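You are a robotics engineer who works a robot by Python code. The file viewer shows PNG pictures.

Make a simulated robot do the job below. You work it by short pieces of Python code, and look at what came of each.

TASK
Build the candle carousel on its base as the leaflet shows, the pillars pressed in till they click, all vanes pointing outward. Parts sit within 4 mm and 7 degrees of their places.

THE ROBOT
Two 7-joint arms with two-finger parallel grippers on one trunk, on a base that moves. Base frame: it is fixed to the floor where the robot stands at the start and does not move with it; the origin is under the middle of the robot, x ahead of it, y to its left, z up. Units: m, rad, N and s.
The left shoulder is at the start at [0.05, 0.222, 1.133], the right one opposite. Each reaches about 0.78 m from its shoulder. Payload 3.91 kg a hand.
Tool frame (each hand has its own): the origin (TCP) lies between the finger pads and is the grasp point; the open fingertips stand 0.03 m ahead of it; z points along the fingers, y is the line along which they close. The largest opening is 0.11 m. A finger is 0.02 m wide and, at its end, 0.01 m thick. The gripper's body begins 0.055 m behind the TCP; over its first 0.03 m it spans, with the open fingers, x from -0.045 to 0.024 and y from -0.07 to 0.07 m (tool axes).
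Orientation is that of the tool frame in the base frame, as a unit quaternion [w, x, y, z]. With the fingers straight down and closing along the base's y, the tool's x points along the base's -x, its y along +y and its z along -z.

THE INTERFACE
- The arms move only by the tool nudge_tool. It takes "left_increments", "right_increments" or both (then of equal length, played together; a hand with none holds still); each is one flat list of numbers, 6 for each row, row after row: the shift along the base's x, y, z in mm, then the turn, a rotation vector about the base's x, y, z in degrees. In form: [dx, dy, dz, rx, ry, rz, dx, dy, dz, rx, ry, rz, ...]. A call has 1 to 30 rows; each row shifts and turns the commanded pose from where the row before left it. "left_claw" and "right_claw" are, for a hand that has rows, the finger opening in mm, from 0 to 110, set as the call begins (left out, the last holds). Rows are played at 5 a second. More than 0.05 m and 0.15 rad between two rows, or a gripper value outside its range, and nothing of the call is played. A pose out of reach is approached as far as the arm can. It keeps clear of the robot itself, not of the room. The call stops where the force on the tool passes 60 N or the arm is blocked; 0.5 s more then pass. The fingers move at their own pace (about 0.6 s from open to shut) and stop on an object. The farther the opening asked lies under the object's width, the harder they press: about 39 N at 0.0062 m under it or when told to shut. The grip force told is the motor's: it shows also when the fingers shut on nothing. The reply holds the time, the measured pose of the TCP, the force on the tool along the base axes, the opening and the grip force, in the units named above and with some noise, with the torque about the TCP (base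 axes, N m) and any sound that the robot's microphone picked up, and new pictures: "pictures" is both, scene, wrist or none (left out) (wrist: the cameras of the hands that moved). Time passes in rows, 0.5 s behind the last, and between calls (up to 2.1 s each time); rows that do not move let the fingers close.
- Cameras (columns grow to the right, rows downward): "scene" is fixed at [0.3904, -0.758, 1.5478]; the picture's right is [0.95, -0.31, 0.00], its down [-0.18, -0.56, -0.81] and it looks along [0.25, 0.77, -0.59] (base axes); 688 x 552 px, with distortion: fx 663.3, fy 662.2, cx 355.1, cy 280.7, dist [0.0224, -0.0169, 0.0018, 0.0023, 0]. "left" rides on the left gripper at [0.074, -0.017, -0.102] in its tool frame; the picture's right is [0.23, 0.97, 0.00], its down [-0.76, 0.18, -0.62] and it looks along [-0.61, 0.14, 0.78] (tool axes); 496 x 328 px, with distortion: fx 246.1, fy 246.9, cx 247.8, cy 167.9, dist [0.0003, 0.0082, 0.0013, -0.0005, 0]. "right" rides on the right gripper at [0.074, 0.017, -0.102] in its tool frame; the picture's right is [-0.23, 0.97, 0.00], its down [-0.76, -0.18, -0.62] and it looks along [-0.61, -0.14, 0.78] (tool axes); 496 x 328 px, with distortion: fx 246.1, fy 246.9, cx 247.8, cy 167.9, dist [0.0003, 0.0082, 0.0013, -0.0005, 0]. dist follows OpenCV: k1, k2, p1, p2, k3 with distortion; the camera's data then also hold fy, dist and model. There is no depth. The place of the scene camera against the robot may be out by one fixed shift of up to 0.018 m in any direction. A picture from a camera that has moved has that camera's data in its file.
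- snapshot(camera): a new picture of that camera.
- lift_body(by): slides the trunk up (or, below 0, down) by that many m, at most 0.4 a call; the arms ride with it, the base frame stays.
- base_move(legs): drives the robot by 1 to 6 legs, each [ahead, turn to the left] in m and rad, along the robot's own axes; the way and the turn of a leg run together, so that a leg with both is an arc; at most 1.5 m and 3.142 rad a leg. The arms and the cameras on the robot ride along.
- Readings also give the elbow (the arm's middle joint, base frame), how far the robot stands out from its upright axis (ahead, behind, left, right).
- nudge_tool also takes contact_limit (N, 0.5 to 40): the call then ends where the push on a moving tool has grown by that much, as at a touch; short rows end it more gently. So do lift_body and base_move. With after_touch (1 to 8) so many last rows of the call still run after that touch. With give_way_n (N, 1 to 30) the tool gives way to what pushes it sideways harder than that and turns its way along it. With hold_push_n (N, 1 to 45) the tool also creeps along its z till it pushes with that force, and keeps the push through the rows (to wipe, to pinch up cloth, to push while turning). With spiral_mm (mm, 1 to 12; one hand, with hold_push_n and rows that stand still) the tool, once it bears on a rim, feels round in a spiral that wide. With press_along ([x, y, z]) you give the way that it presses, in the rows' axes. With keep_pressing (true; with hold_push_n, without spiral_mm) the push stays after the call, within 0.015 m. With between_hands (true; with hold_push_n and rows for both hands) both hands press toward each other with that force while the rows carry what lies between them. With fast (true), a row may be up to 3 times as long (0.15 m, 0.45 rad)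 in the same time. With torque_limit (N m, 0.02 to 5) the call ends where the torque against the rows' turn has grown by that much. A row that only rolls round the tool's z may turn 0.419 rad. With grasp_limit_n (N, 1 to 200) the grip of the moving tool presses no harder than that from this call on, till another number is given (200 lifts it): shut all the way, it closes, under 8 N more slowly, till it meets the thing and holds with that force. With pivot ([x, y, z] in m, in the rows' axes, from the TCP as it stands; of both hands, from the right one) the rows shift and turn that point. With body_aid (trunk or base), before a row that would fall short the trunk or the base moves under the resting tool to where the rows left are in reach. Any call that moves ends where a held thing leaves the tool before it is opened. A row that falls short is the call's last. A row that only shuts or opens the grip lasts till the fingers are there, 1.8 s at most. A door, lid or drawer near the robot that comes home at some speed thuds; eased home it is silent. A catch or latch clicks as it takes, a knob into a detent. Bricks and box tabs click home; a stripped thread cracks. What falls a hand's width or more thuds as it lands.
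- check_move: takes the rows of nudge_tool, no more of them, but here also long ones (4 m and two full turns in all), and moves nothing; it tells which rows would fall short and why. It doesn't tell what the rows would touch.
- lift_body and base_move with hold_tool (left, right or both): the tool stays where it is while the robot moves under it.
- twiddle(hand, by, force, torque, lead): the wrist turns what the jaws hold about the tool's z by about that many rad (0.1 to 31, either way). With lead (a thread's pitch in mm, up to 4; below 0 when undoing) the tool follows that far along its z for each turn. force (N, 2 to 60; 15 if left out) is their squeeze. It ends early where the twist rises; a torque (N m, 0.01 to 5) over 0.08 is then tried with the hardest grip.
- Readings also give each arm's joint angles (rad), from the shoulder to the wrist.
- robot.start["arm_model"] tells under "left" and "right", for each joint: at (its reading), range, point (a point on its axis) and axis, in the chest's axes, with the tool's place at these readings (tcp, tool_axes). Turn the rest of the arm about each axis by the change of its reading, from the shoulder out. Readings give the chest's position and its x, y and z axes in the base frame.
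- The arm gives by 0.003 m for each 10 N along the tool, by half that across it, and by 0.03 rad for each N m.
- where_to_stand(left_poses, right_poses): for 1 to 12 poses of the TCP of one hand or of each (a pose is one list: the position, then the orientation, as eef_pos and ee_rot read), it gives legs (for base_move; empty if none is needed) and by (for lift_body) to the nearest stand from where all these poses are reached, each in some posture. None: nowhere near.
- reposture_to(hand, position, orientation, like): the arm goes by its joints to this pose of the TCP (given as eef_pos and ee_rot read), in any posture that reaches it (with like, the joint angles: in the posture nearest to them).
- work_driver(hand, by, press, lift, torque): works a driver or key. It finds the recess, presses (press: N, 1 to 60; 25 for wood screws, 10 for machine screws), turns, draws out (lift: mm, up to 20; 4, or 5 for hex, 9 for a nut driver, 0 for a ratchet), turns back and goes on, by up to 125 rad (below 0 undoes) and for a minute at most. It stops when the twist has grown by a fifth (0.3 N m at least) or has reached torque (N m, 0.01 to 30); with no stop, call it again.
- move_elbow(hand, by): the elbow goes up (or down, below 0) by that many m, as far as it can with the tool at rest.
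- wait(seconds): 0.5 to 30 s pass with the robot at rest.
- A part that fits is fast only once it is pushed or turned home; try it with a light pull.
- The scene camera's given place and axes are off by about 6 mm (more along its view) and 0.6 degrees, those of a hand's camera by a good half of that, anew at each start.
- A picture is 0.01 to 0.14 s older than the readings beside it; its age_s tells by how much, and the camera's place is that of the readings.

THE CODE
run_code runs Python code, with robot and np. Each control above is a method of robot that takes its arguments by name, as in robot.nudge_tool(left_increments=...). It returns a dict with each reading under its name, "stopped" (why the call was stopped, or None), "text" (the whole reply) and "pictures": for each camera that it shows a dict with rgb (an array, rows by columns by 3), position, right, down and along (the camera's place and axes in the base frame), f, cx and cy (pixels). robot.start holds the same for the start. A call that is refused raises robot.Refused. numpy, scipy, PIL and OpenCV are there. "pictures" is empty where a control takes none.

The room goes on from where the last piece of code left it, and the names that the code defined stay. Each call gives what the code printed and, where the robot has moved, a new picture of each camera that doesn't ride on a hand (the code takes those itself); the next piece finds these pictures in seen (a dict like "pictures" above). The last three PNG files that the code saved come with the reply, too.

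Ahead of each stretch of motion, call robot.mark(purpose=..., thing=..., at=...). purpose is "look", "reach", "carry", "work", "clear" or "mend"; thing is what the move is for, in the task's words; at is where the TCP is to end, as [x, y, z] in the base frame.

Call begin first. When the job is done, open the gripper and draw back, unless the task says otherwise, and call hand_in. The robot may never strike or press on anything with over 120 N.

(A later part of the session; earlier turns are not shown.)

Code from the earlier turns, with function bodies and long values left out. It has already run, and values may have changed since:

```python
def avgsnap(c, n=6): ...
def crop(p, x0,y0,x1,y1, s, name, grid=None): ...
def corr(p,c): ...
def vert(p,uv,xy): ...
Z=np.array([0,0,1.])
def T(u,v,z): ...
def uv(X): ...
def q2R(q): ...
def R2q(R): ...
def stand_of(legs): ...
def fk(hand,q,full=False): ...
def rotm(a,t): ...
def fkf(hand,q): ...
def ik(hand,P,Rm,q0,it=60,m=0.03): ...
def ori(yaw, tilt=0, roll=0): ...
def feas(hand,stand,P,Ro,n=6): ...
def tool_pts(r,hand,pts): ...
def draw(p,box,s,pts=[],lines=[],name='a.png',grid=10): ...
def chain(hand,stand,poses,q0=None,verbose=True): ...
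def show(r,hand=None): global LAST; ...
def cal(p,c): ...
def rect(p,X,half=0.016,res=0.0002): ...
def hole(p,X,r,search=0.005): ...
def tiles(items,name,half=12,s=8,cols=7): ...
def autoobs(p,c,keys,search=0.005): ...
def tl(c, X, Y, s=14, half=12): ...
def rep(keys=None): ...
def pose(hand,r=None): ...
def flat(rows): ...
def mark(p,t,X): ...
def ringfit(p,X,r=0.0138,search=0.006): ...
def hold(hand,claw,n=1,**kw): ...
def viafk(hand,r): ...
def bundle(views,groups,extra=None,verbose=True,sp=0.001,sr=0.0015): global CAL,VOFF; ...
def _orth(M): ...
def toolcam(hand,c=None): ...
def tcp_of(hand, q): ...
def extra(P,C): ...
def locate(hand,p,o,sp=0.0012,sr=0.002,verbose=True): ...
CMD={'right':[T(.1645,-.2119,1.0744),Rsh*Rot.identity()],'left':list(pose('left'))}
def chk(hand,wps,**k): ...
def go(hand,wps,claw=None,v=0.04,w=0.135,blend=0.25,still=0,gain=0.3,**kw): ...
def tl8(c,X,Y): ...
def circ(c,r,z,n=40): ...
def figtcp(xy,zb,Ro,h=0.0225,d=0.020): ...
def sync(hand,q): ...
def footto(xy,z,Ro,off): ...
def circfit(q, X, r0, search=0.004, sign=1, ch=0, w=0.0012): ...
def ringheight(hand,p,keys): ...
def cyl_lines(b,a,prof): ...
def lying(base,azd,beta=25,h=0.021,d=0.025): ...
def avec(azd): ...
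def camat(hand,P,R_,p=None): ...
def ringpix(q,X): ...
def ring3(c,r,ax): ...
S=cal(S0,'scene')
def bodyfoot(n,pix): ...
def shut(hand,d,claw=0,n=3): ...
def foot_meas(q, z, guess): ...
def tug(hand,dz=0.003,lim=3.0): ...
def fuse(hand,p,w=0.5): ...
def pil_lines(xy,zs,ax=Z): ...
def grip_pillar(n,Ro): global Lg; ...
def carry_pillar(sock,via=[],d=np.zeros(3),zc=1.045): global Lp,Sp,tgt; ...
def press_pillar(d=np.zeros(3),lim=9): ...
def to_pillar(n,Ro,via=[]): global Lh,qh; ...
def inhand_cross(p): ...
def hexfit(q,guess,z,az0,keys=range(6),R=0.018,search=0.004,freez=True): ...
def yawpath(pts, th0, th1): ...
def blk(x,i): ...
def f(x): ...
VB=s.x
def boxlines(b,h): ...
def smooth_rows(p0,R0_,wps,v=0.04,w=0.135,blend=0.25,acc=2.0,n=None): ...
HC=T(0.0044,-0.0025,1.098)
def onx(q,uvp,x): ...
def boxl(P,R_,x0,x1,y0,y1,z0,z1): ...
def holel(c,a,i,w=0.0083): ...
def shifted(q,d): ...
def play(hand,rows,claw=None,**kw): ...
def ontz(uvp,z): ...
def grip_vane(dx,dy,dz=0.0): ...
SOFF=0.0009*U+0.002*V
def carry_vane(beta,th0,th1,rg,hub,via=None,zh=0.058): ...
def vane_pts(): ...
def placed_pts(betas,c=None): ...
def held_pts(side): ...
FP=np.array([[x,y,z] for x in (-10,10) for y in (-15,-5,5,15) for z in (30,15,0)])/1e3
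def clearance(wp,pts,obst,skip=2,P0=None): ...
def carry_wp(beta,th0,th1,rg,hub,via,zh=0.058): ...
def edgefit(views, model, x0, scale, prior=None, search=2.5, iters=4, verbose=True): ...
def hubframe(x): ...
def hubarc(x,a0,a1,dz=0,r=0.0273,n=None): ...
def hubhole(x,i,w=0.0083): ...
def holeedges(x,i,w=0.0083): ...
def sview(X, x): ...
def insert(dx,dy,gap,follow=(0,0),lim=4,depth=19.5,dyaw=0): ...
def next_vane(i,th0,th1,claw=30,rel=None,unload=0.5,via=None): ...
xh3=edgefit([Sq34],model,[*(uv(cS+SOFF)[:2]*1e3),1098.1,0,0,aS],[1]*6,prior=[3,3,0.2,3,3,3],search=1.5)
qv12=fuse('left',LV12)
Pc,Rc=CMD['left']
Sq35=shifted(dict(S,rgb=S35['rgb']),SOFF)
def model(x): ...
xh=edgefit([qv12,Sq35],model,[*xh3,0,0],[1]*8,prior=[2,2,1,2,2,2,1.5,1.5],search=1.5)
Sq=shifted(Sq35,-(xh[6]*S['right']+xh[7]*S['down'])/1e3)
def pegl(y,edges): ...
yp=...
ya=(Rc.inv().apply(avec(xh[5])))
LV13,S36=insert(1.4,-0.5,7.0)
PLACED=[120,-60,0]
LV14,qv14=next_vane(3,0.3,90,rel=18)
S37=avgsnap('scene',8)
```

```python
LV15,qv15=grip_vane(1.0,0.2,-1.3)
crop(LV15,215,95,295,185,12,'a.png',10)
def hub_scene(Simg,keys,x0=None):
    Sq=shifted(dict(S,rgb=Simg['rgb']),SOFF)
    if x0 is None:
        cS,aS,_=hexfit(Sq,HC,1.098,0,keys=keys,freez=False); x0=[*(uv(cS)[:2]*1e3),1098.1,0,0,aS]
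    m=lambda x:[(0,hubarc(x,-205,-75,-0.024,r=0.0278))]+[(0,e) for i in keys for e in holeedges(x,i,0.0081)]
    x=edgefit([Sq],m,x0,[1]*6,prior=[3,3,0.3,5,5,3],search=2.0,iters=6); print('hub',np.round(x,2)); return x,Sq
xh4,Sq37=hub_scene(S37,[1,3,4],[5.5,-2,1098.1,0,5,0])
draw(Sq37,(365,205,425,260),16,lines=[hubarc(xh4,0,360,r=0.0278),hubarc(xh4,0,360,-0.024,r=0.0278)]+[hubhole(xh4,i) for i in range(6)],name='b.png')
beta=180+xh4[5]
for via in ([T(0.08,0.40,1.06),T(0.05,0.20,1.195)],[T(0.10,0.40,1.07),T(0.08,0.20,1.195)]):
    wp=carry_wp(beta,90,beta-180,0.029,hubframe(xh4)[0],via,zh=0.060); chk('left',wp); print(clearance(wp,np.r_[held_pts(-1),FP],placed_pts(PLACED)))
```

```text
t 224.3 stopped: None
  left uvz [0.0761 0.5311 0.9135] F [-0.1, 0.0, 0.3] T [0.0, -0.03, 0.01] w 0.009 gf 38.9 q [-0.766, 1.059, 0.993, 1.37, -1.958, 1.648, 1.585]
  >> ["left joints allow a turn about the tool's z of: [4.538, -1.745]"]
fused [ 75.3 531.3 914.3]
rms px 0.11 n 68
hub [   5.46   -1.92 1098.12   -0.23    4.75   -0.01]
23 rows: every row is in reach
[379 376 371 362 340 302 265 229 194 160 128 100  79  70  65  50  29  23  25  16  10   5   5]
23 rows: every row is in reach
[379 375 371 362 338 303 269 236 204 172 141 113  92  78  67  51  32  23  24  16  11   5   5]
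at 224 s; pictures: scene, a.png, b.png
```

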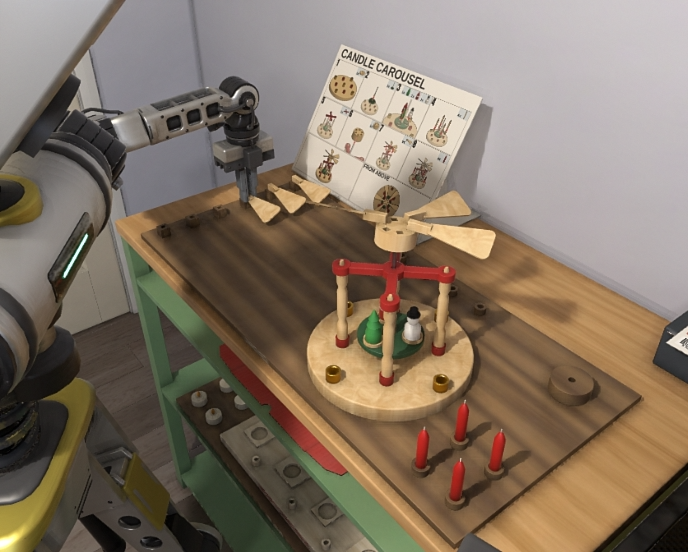

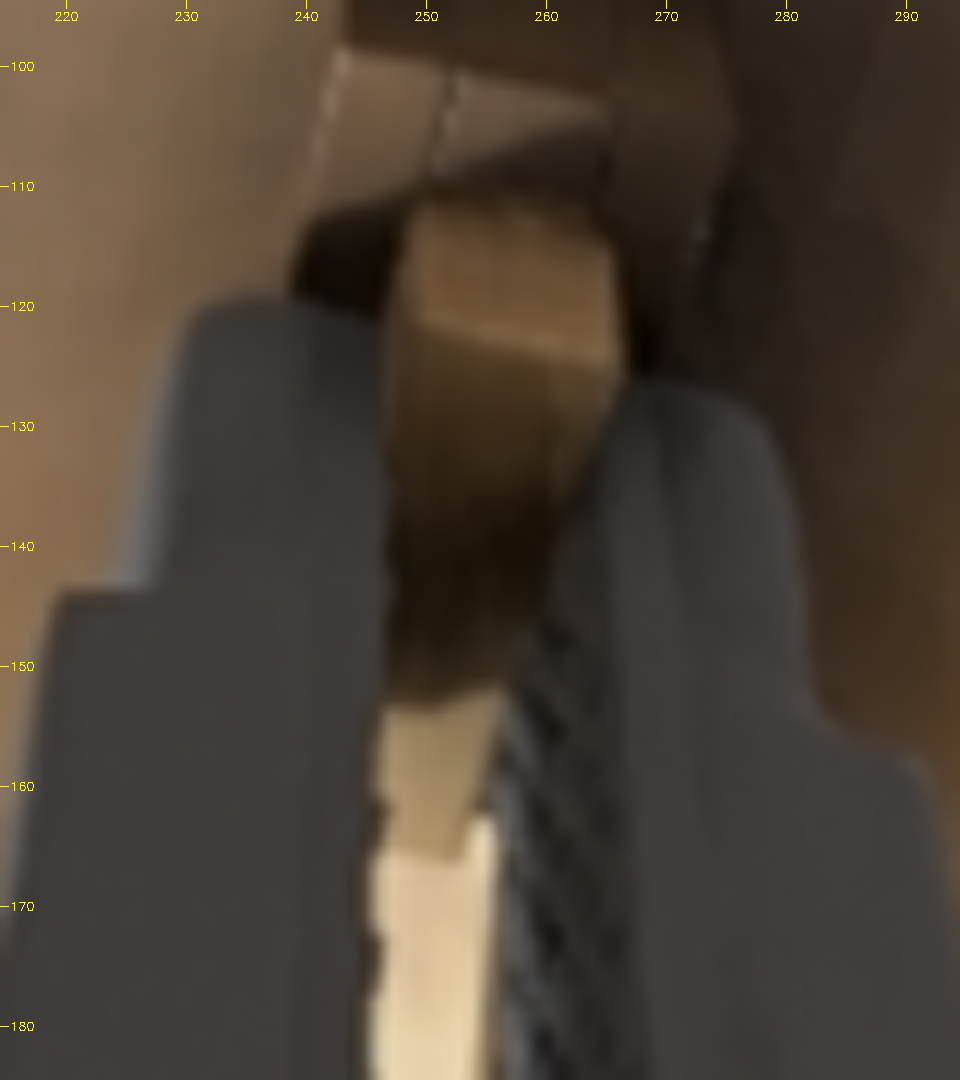

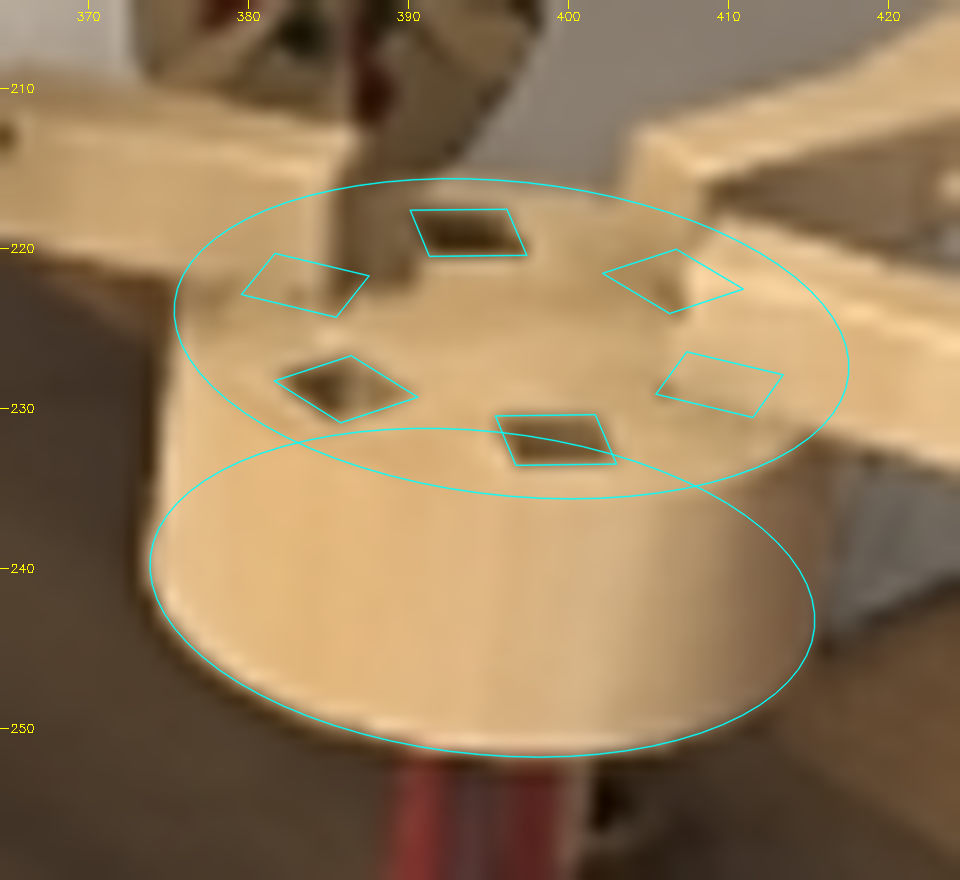

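```python
def carry_wp(beta,th0,th1,rg,hub,via,zh=0.058,za=0.024):
    P0=CMD['left'][0]; Ph=hub*[1,1,0]+Z*(1.098+zh)+rg*avec(beta); l2=P0+Z*0.05
    return [(P0+Z*0.024,None,0.01),(l2,None,0.025)]+yawpath([l2]+via+[Ph+Z*za],th0,th1)+[(Ph,None,0.014)]
def carry(wp,side):
    if not chk('left',wp): return None
    print(clearance(wp,np.r_[held_pts(side),FP],placed_pts(PLACED)))
    mark('carry','vane',wp[-1][0]); go('left',wp)
    return avgsnap('left',8),avgsnap('scene',8)
wp=carry_wp(beta,90,beta-180,0.0295,hubframe(xh4)[0],[T(0.10,0.40,1.07),T(0.07,0.19,1.205)],zh=0.059)
LV16,S38=carry(wp,-1)
qv16=fuse('left',LV16); Pc,Rc=CMD['left']
def hublines(x): return [hubarc(x,0,360,r=0.0278),hubarc(x,0,360,-0.024,r=0.0278)]+[hubhole(x,i) for i in range(6)]
pg=boxl(Pc,Rc,7.6,15.4,-3.9,3.9,32.2,50.0)
Sq38=shifted(dict(S,rgb=S38['rgb']),SOFF)
draw(qv16,(205,25,315,135),10,lines=hublines(xh4)+pg,name='a.png'); crop(LV16,205,25,315,135,10,'c.png',10)
draw(Sq38,(360,190,425,245),17,lines=hublines(xh4)+pg,name='b.png')
```

```text
24 rows: every row is in reach
[379 376 371 363 342 307 274 242 211 179 148 119  96  81  75  66  48  32  31  30  21  12   6   6]
t 229.5 stopped: None
  left uvz [-0.025  -0.0009  1.1561] F [0.2, -0.1, -0.6] T [0.04, -0.03, -0.02] w 0.009 gf 38.4 q [-0.838, 2.445, 1.107, 1.747, -1.03, 1.536, 1.538]
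  >> ["left joints allow a turn about the tool's z of: [4.538, -1.571]"]
  off mm [-1.   1.  -0.9] deg [ 0.2   0.15 -0.18]
fused [ -25.1   -1.  1156.3]
at 230 s; pictures: scene, a.png, c.png, b.png
```

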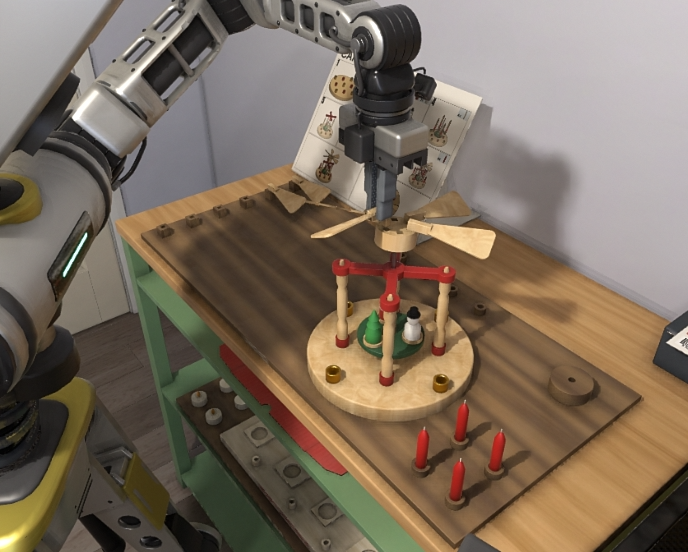

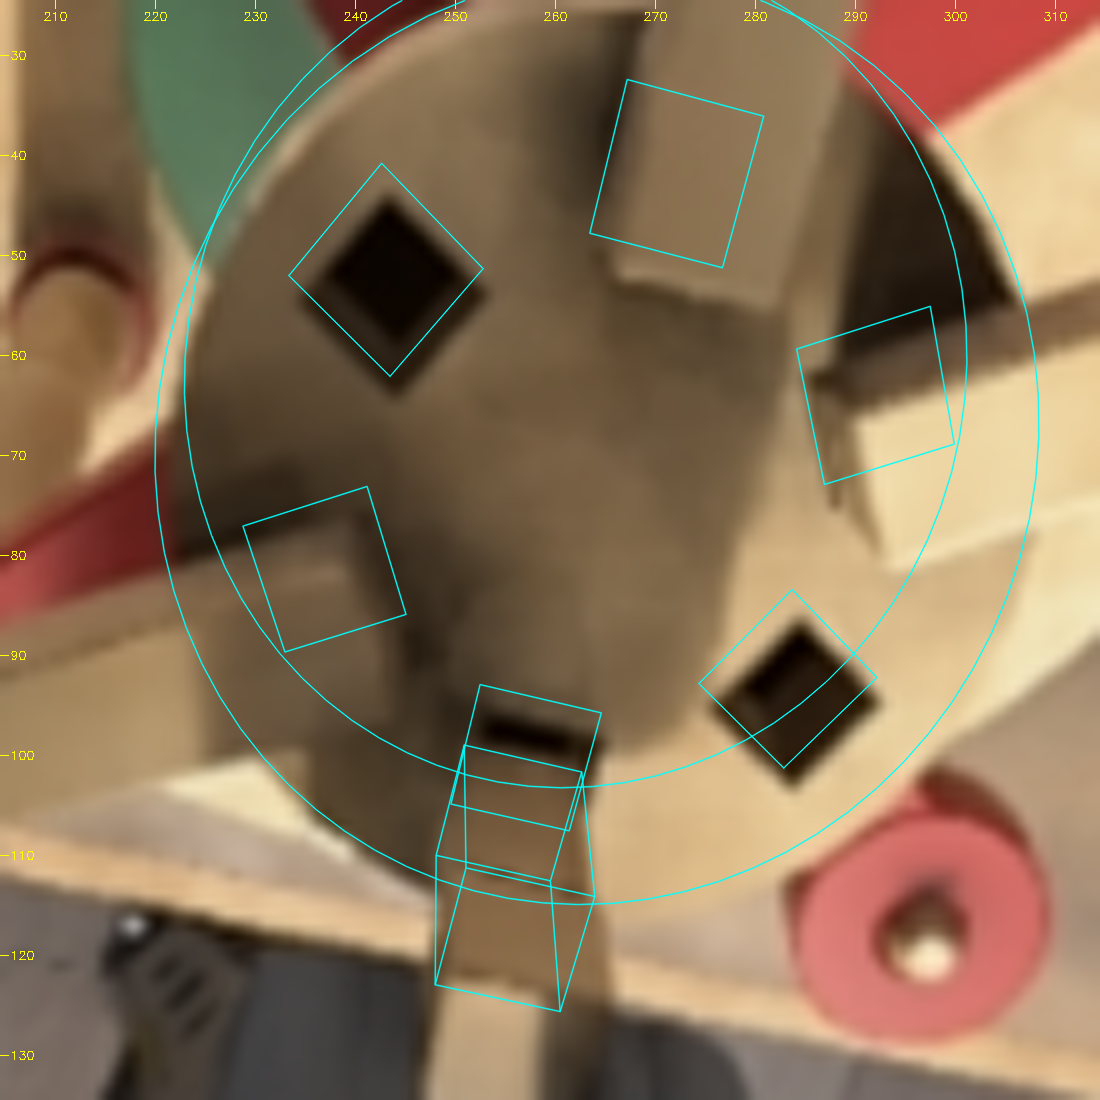

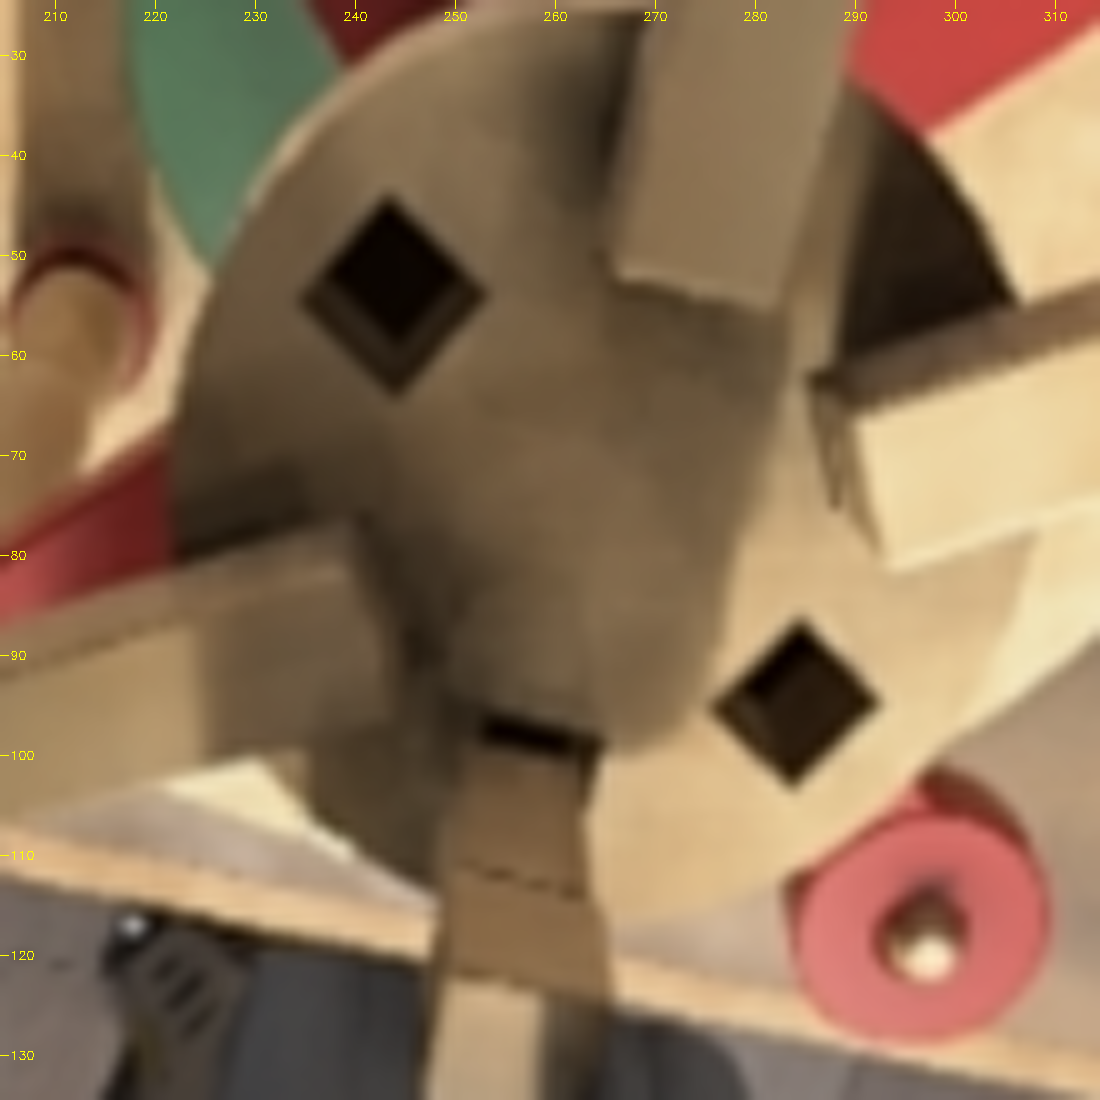

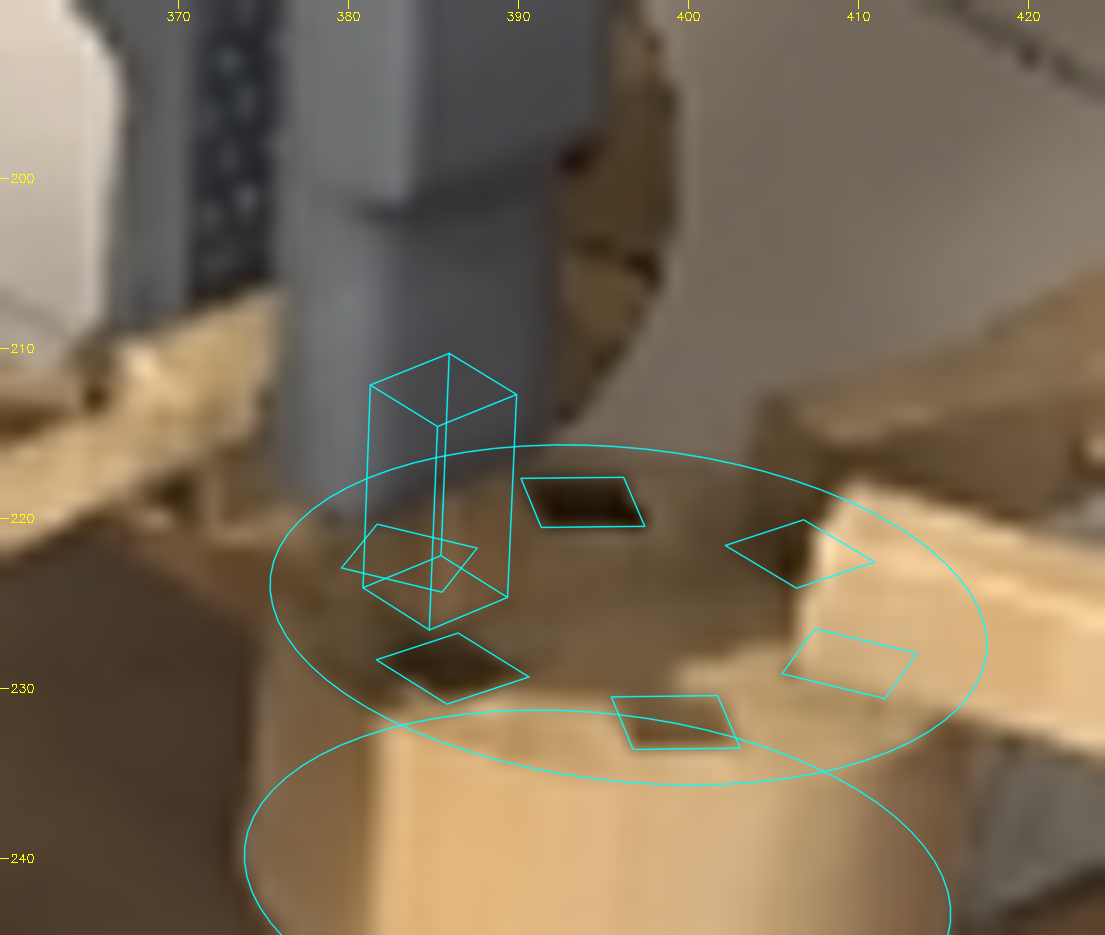

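```python
def model(x):
    m=[(0,hubarc(x,25,90,r=0.0277)),(0,hubarc(x,-150,-85,r=0.0277)),(0,hubarc(x,-42,-20,r=0.0277))]
    m+=[(0,e) for i in (1,4) for e in holeedges(x,i,0.0081)]
    return m
x0=xh4+np.array([-1.3,-0.7,0,0,0,0])
xh=edgefit([qv16],model,x0,[1]*6,prior=[2,2,0.7,0.7,0.7,1.5],search=2.0); print(np.round(xh,2))
print('hole in tool',np.round(Rc.inv().apply(hubhole(xh,3)[:4].mean(0)-Pc)*1e3,2))
ya=(Rc.inv().apply(avec(xh[5]))); print('yaw of hole in tool',np.degrees(np.arctan2(ya[1],ya[0])))
draw(qv16,(235,80,300,130),16,lines=hublines(xh)[2:]+pg,name='a.png')
p=dict(S38); p['rgb']=255*(np.clip(S38['rgb']*1.8,0,255)/255)
crop(p,370,205,405,240,28,'b.png',10)
```

```text
rms px 0.19 n 60
[   4.01   -2.78 1098.3    -0.67    5.47    0.19]
hole in tool [11.25  1.94 56.29]
yaw of hole in tool -0.3477887467990703
at 230 s; pictures: a.png, b.png
```

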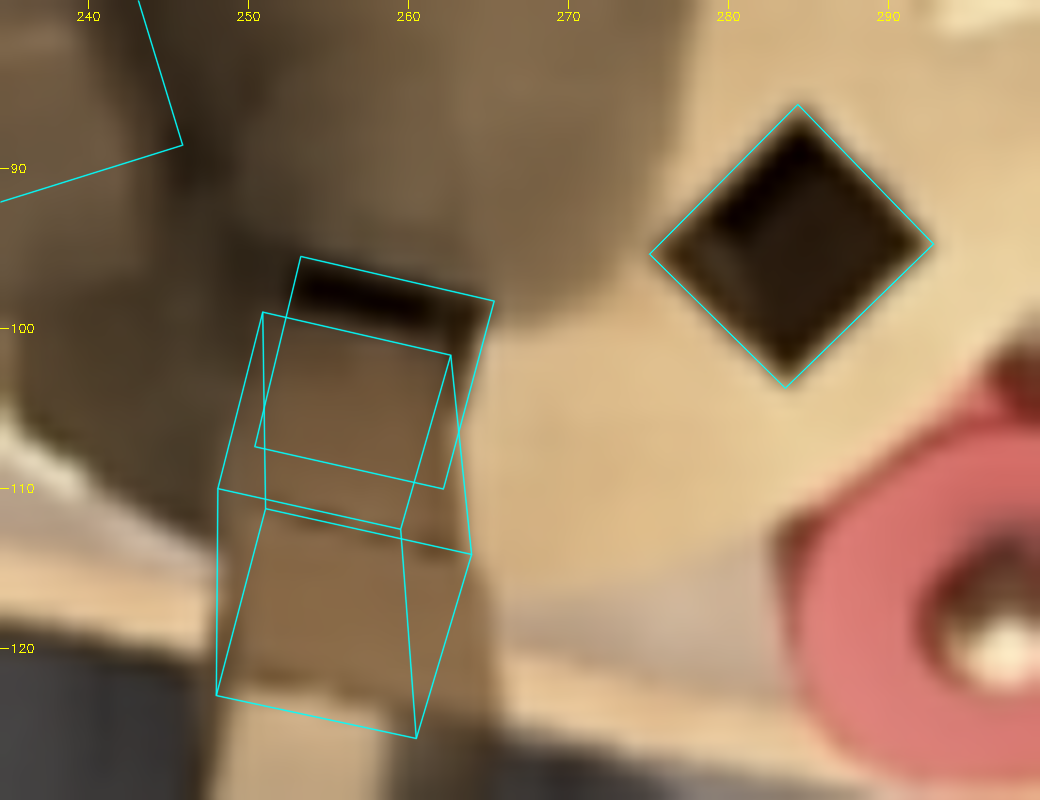

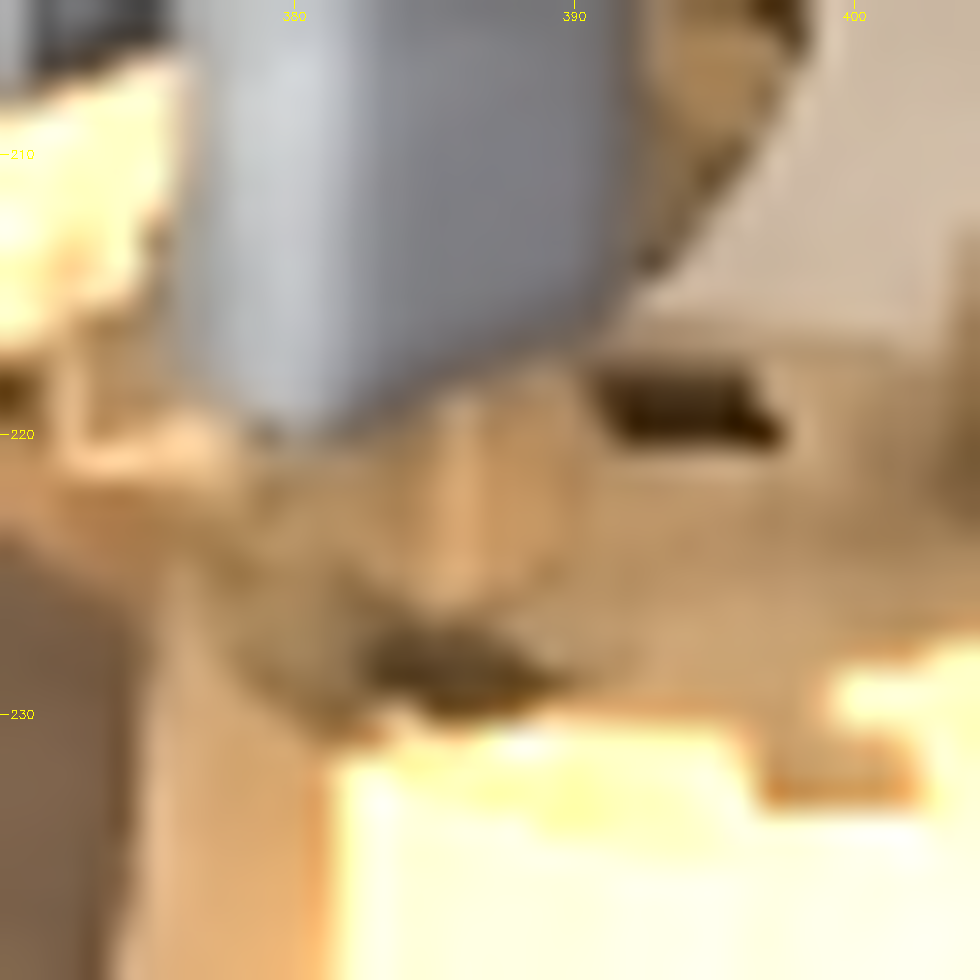

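```python
LV17,S39=insert(-0.25,2.0,6.5,follow=(-1.2,0),depth=20.5)
crop(LV17,200,30,320,160,8,'b.png',10)
crop(S39,350,170,460,260,10,'c.png',10)
```

```text
t 233.0 stopped: stopped in row 14 (left hand): the force on the tool changed by as much as was asked; the commanded pose now lies on the row's line, as far along as the tool got
  left uvz [-0.025  -0.0041  1.1306] F [0.4, -0.2, 0.5] T [0.01, -0.03, 0.03] w 0.009 gf 38.8 q [-0.862, 2.447, 1.072, 1.792, -1.063, 1.466, 1.562]
  >> ["left joints allow a turn about the tool's z of: [4.538, -1.571]", "stopped in row 14 (left hand): the force on the tool changed by as much as was asked; the commanded pose now lies on the row's line, as far along as the tool got"]
  off mm [ 1.6 -1.1  2.8] deg [ 0.12 -0.42 -0.04]
went down 25.7 of 24.5
at 233 s; pictures: scene, b.png, c.png
```

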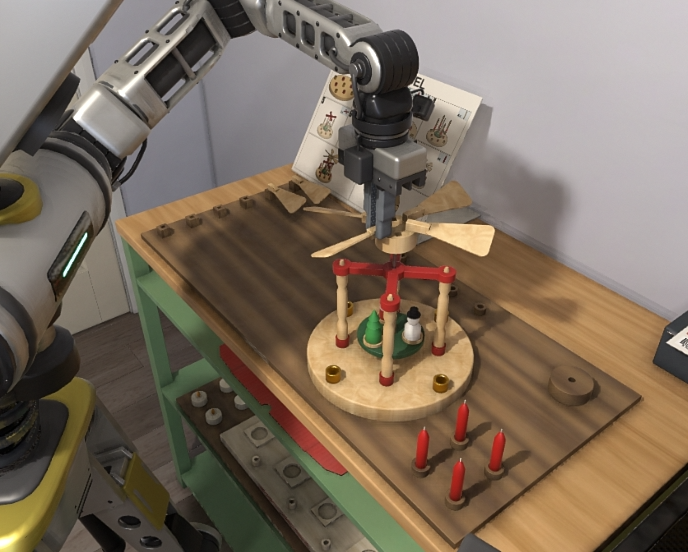

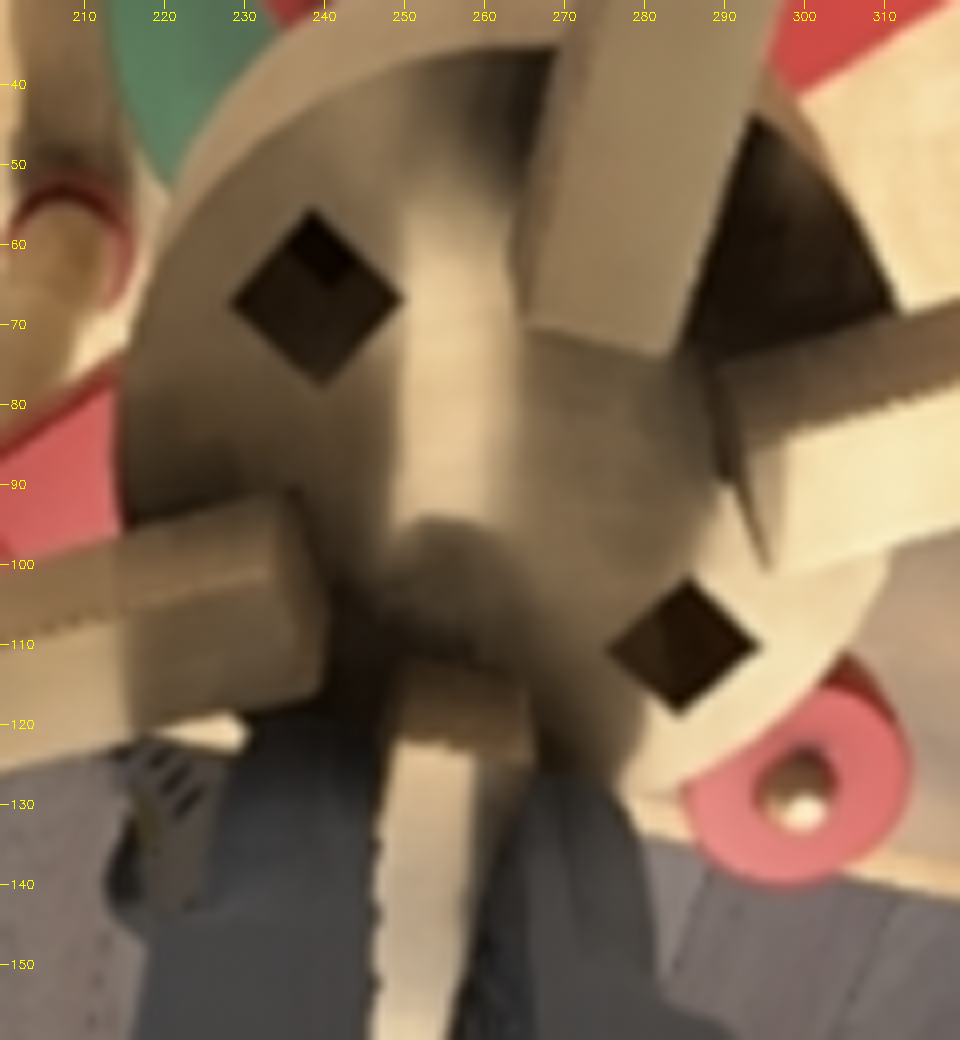

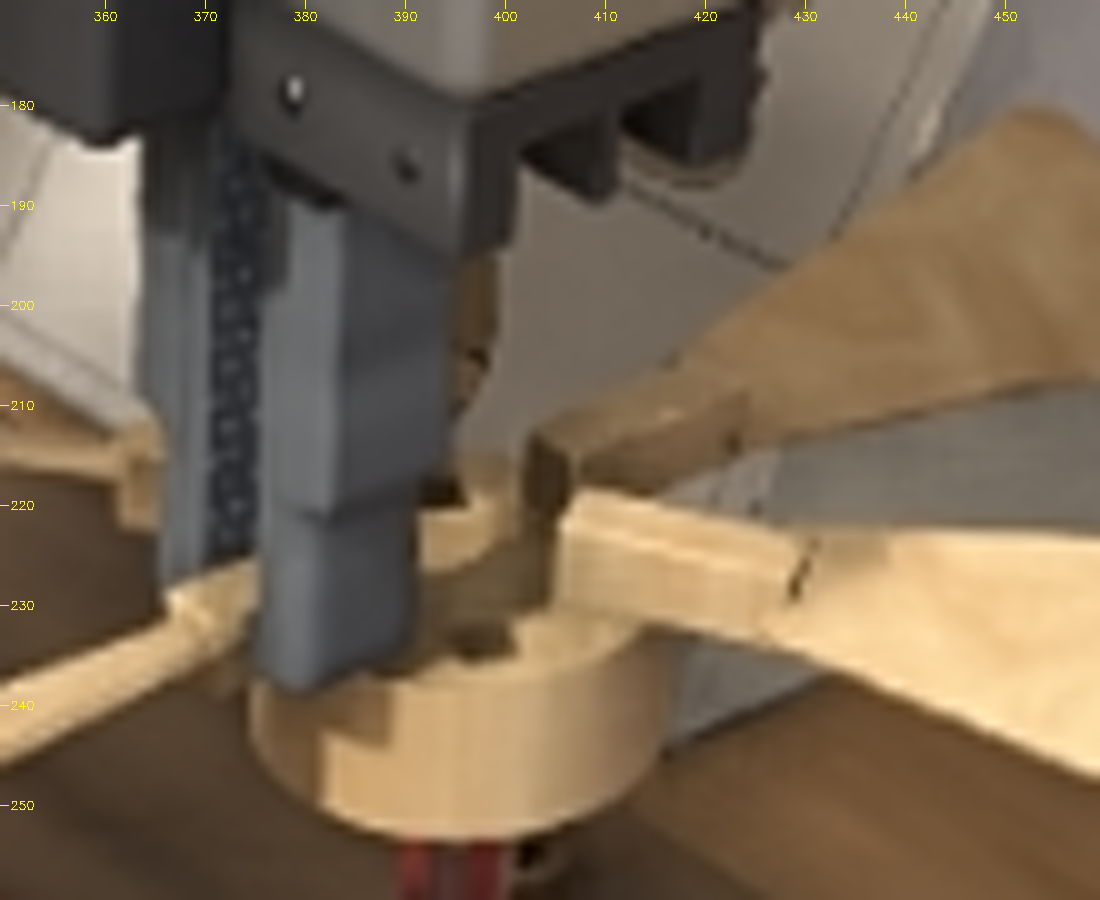

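```python
PLACED=[120,-60,0,180]
LV18,qv18=next_vane(4,0,90,rel=18,via=[T(0.05,0.20,1.185)])
draw(qv18,(190,80,330,200),8,lines=boxlines(blk(VB,4),0),name='a.png')
crop(LV18,190,80,330,200,8,'b.png',10)
S40=avgsnap('scene',8); crop(S40,290,170,510,300,6,'c.png',10)
```

```text
23 rows: every row is in reach
clear [  3   1  15  31  37  42  62  84 106 128 152 181 213 246 278 311 345 380 412 436 449 456 459]
t 233.8 stopped: None
  left uvz [-0.0258 -0.0026  1.1318] F [-0.4, -0.5, -0.2] T [0.02, -0.02, 0.0] w 0.0178 gf 0.1 q [-0.859, 2.443, 1.07, 1.791, -1.061, 1.468, 1.559]
  >> ["left joints allow a turn about the tool's z of: [4.538, -1.571]"]
t 235.1 stopped: None
  left uvz [-0.0185  0.0201  1.178 ] F [-0.4, -0.2, -0.7] T [-0.02, -0.01, 0.02] w 0.0178 gf 0.0 q [-0.773, 2.395, 1.094, 1.745, -1.005, 1.592, 1.562]
  >> ["left joints allow a turn about the tool's z of: [4.538, -1.571]"]
t 239.2 stopped: None
  left uvz [0.1357 0.5319 0.9154] F [-0.6, -0.2, -0.8] T [-0.03, -0.02, -0.03] w 0.0297 gf 0.1 q [-0.552, 1.288, 0.656, 1.045, -1.815, 1.524, 1.525]
  >> ["left joints allow a turn about the tool's z of: [4.538, -1.571]"]
fused [135.1 531.2 915.6]
at 239 s; pictures: scene, a.png, b.png, c.png
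```

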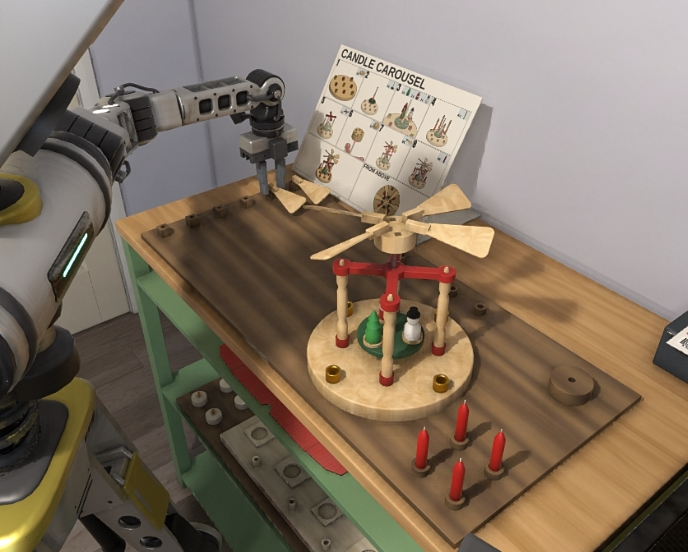

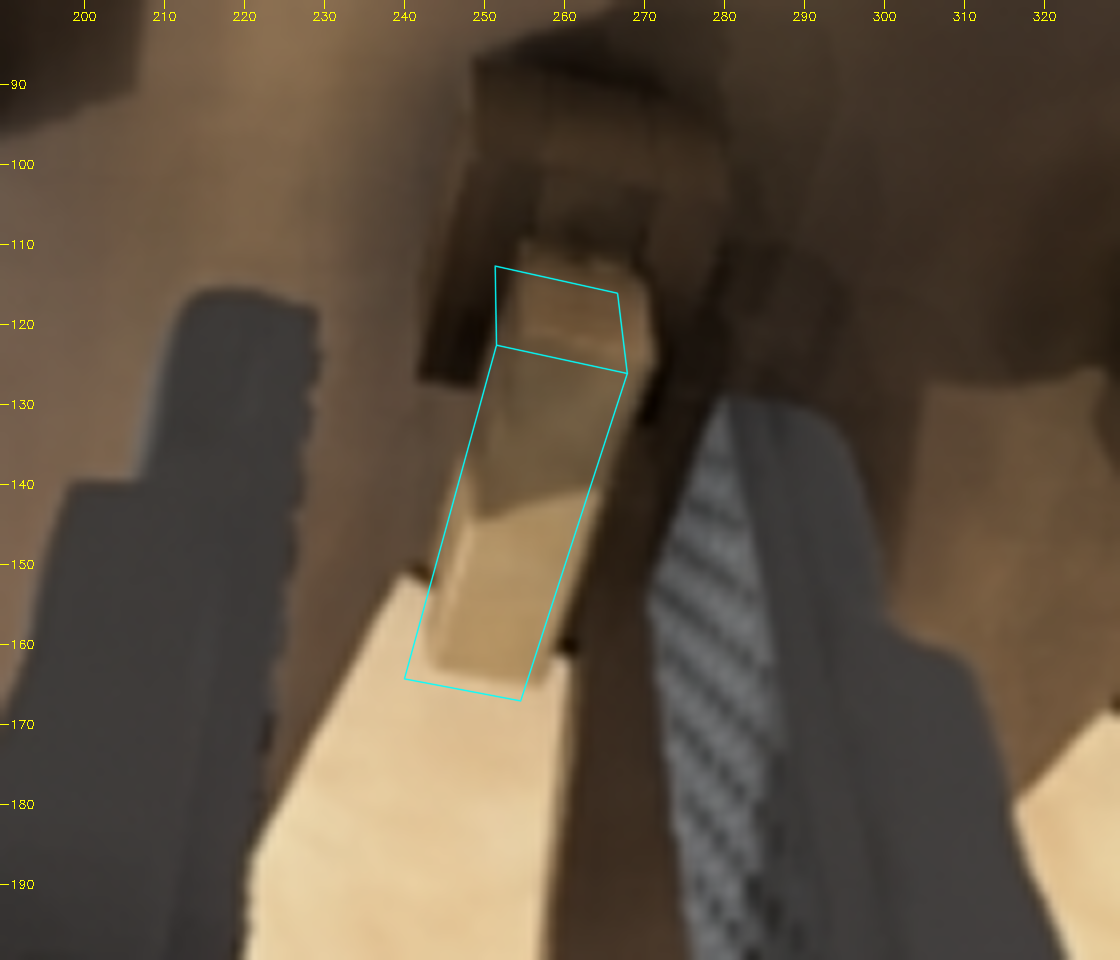

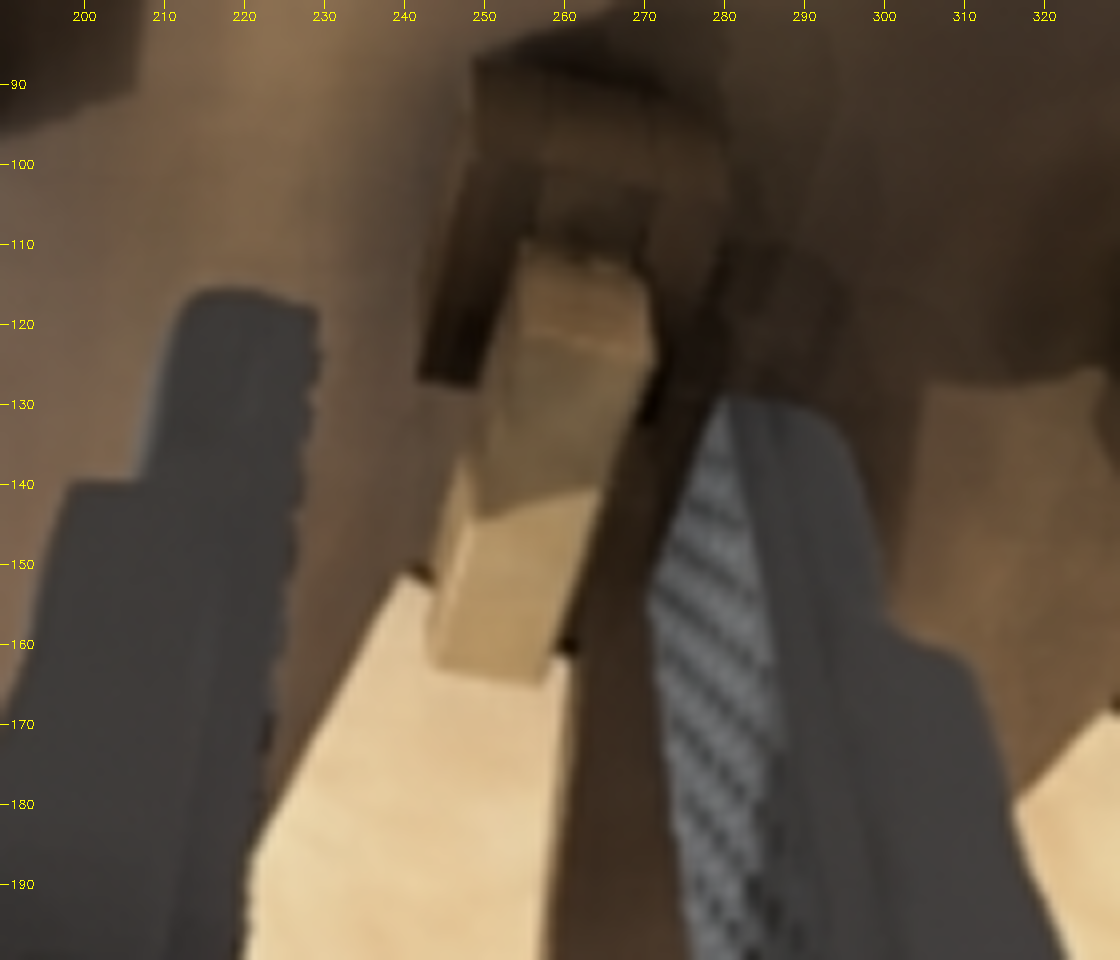

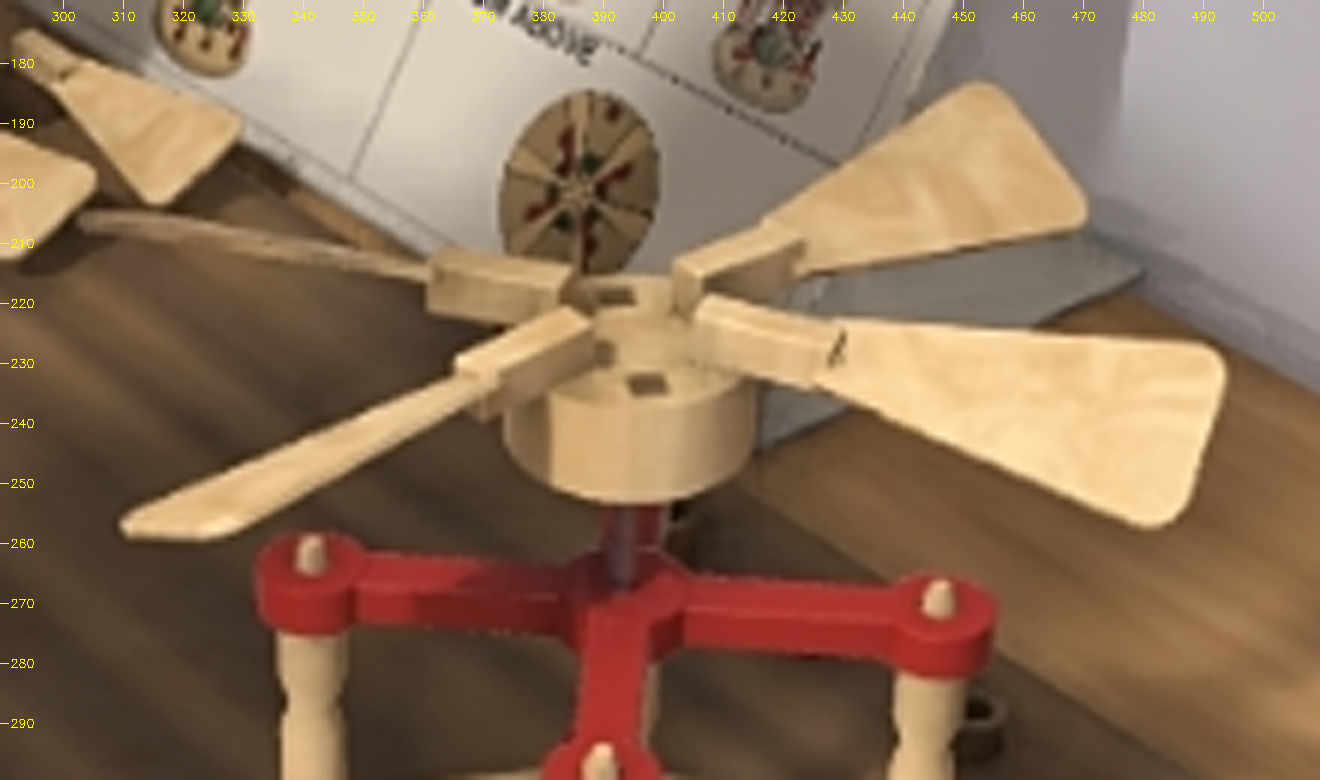

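```python
LV19,qv19=grip_vane(0.7,2.8,-1.3)
crop(LV19,215,95,295,185,12,'a.png',10)
xh5,Sq40=hub_scene(S40,[1,4],[3.2,-2,1098.1,0,0,0])
beta=-120+xh5[5]
for via in ([T(0.11,0.40,1.08),T(0.07,0.24,1.205)],[T(0.12,0.42,1.09),T(0.09,0.27,1.205)]):
    wp=carry_wp(beta,90,beta+180,0.0295,hubframe(xh5)[0],via,zh=0.058,za=0.028); chk('left',wp); print(clearance(wp,np.r_[held_pts(-1),FP],placed_pts(PLACED)))
```

```text
t 240.5 stopped: None
  left uvz [0.1375 0.5308 0.9131] F [-0.7, -0.5, -0.7] T [0.04, 0.04, 0.0] w 0.0087 gf 38.6 q [-0.532, 1.302, 0.621, 1.025, -1.798, 1.511, 1.518]
  >> ["left joints allow a turn about the tool's z of: [4.538, -1.571]"]
fused [137.5 531.3 913.7]
rms px 0.12 n 56
hub [   2.37   -2.16 1098.12    1.04   -1.65   -0.05]
25 rows: left hand would fall short: row 12, 13, 14 (row 12: joint 1, 6 at its end (1 is at the shoulder); short by 0.021 m and 0.017 rad; another posture of the arm reaches the last pose; with body_aid the robot looks for a place from which the rows are in reach)
[400 396 391 383 362 326 290 256 222 189 158 130 107  93  83  67  50  42  39  37  27  21  11   6   6]
25 rows: left hand would fall short: row 11, 12, 13, 14 (row 11: joint 1, 6 at its end (1 is at the shoulder); short by 0.011 m and 0.017 rad; another posture of the arm reaches the last pose; with body_aid the robot looks for a place from which the rows are in reach)
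[400 396 391 383 361 327 294 262 231 201 172 146 127 110  90  70  52  40  38  36  27  21  11   6   6]
at 241 s; pictures: scene, a.png
```

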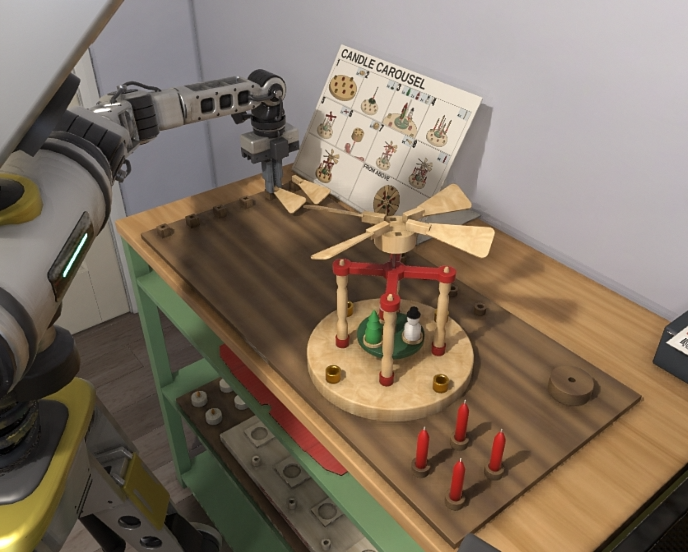

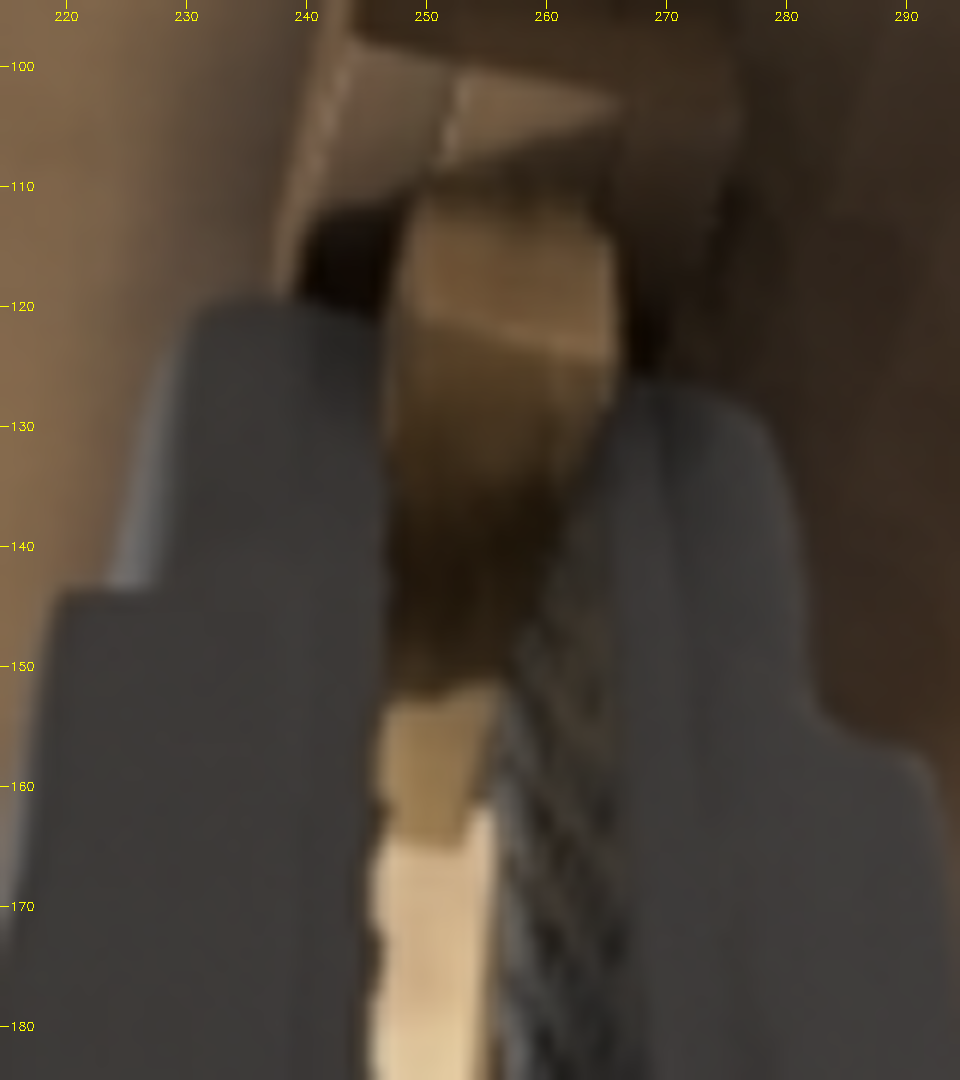

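```python
for via in ([T(0.12,0.40,1.06),T(0.09,0.19,1.20)],[T(0.14,0.40,1.06),T(0.12,0.21,1.195)],[T(0.14,0.39,1.06),T(0.13,0.22,1.185),T(0.06,0.08,1.195)]):
    wp=carry_wp(beta,90,beta+180,0.0295,hubframe(xh5)[0],via,zh=0.058,za=0.028); chk('left',wp); print(clearance(wp,np.r_[held_pts(-1),FP],placed_pts(PLACED)))
```

```text
24 rows: every row is in reach
[400 396 391 382 356 319 282 246 210 177 146 119 100  90  79  59  43  40  38  27  22  11   6   6]
25 rows: every row is in reach
[400 396 391 383 362 328 294 262 230 200 172 149 130 119 100  82  53  39  37  38  26  21  11   6   6]
25 rows: every row is in reach
[400 396 391 383 362 327 294 261 230 200 173 152 135 115  93  75  55  42  42  43  28  22  11   6   6]
at 241 s; pictures: scene
```

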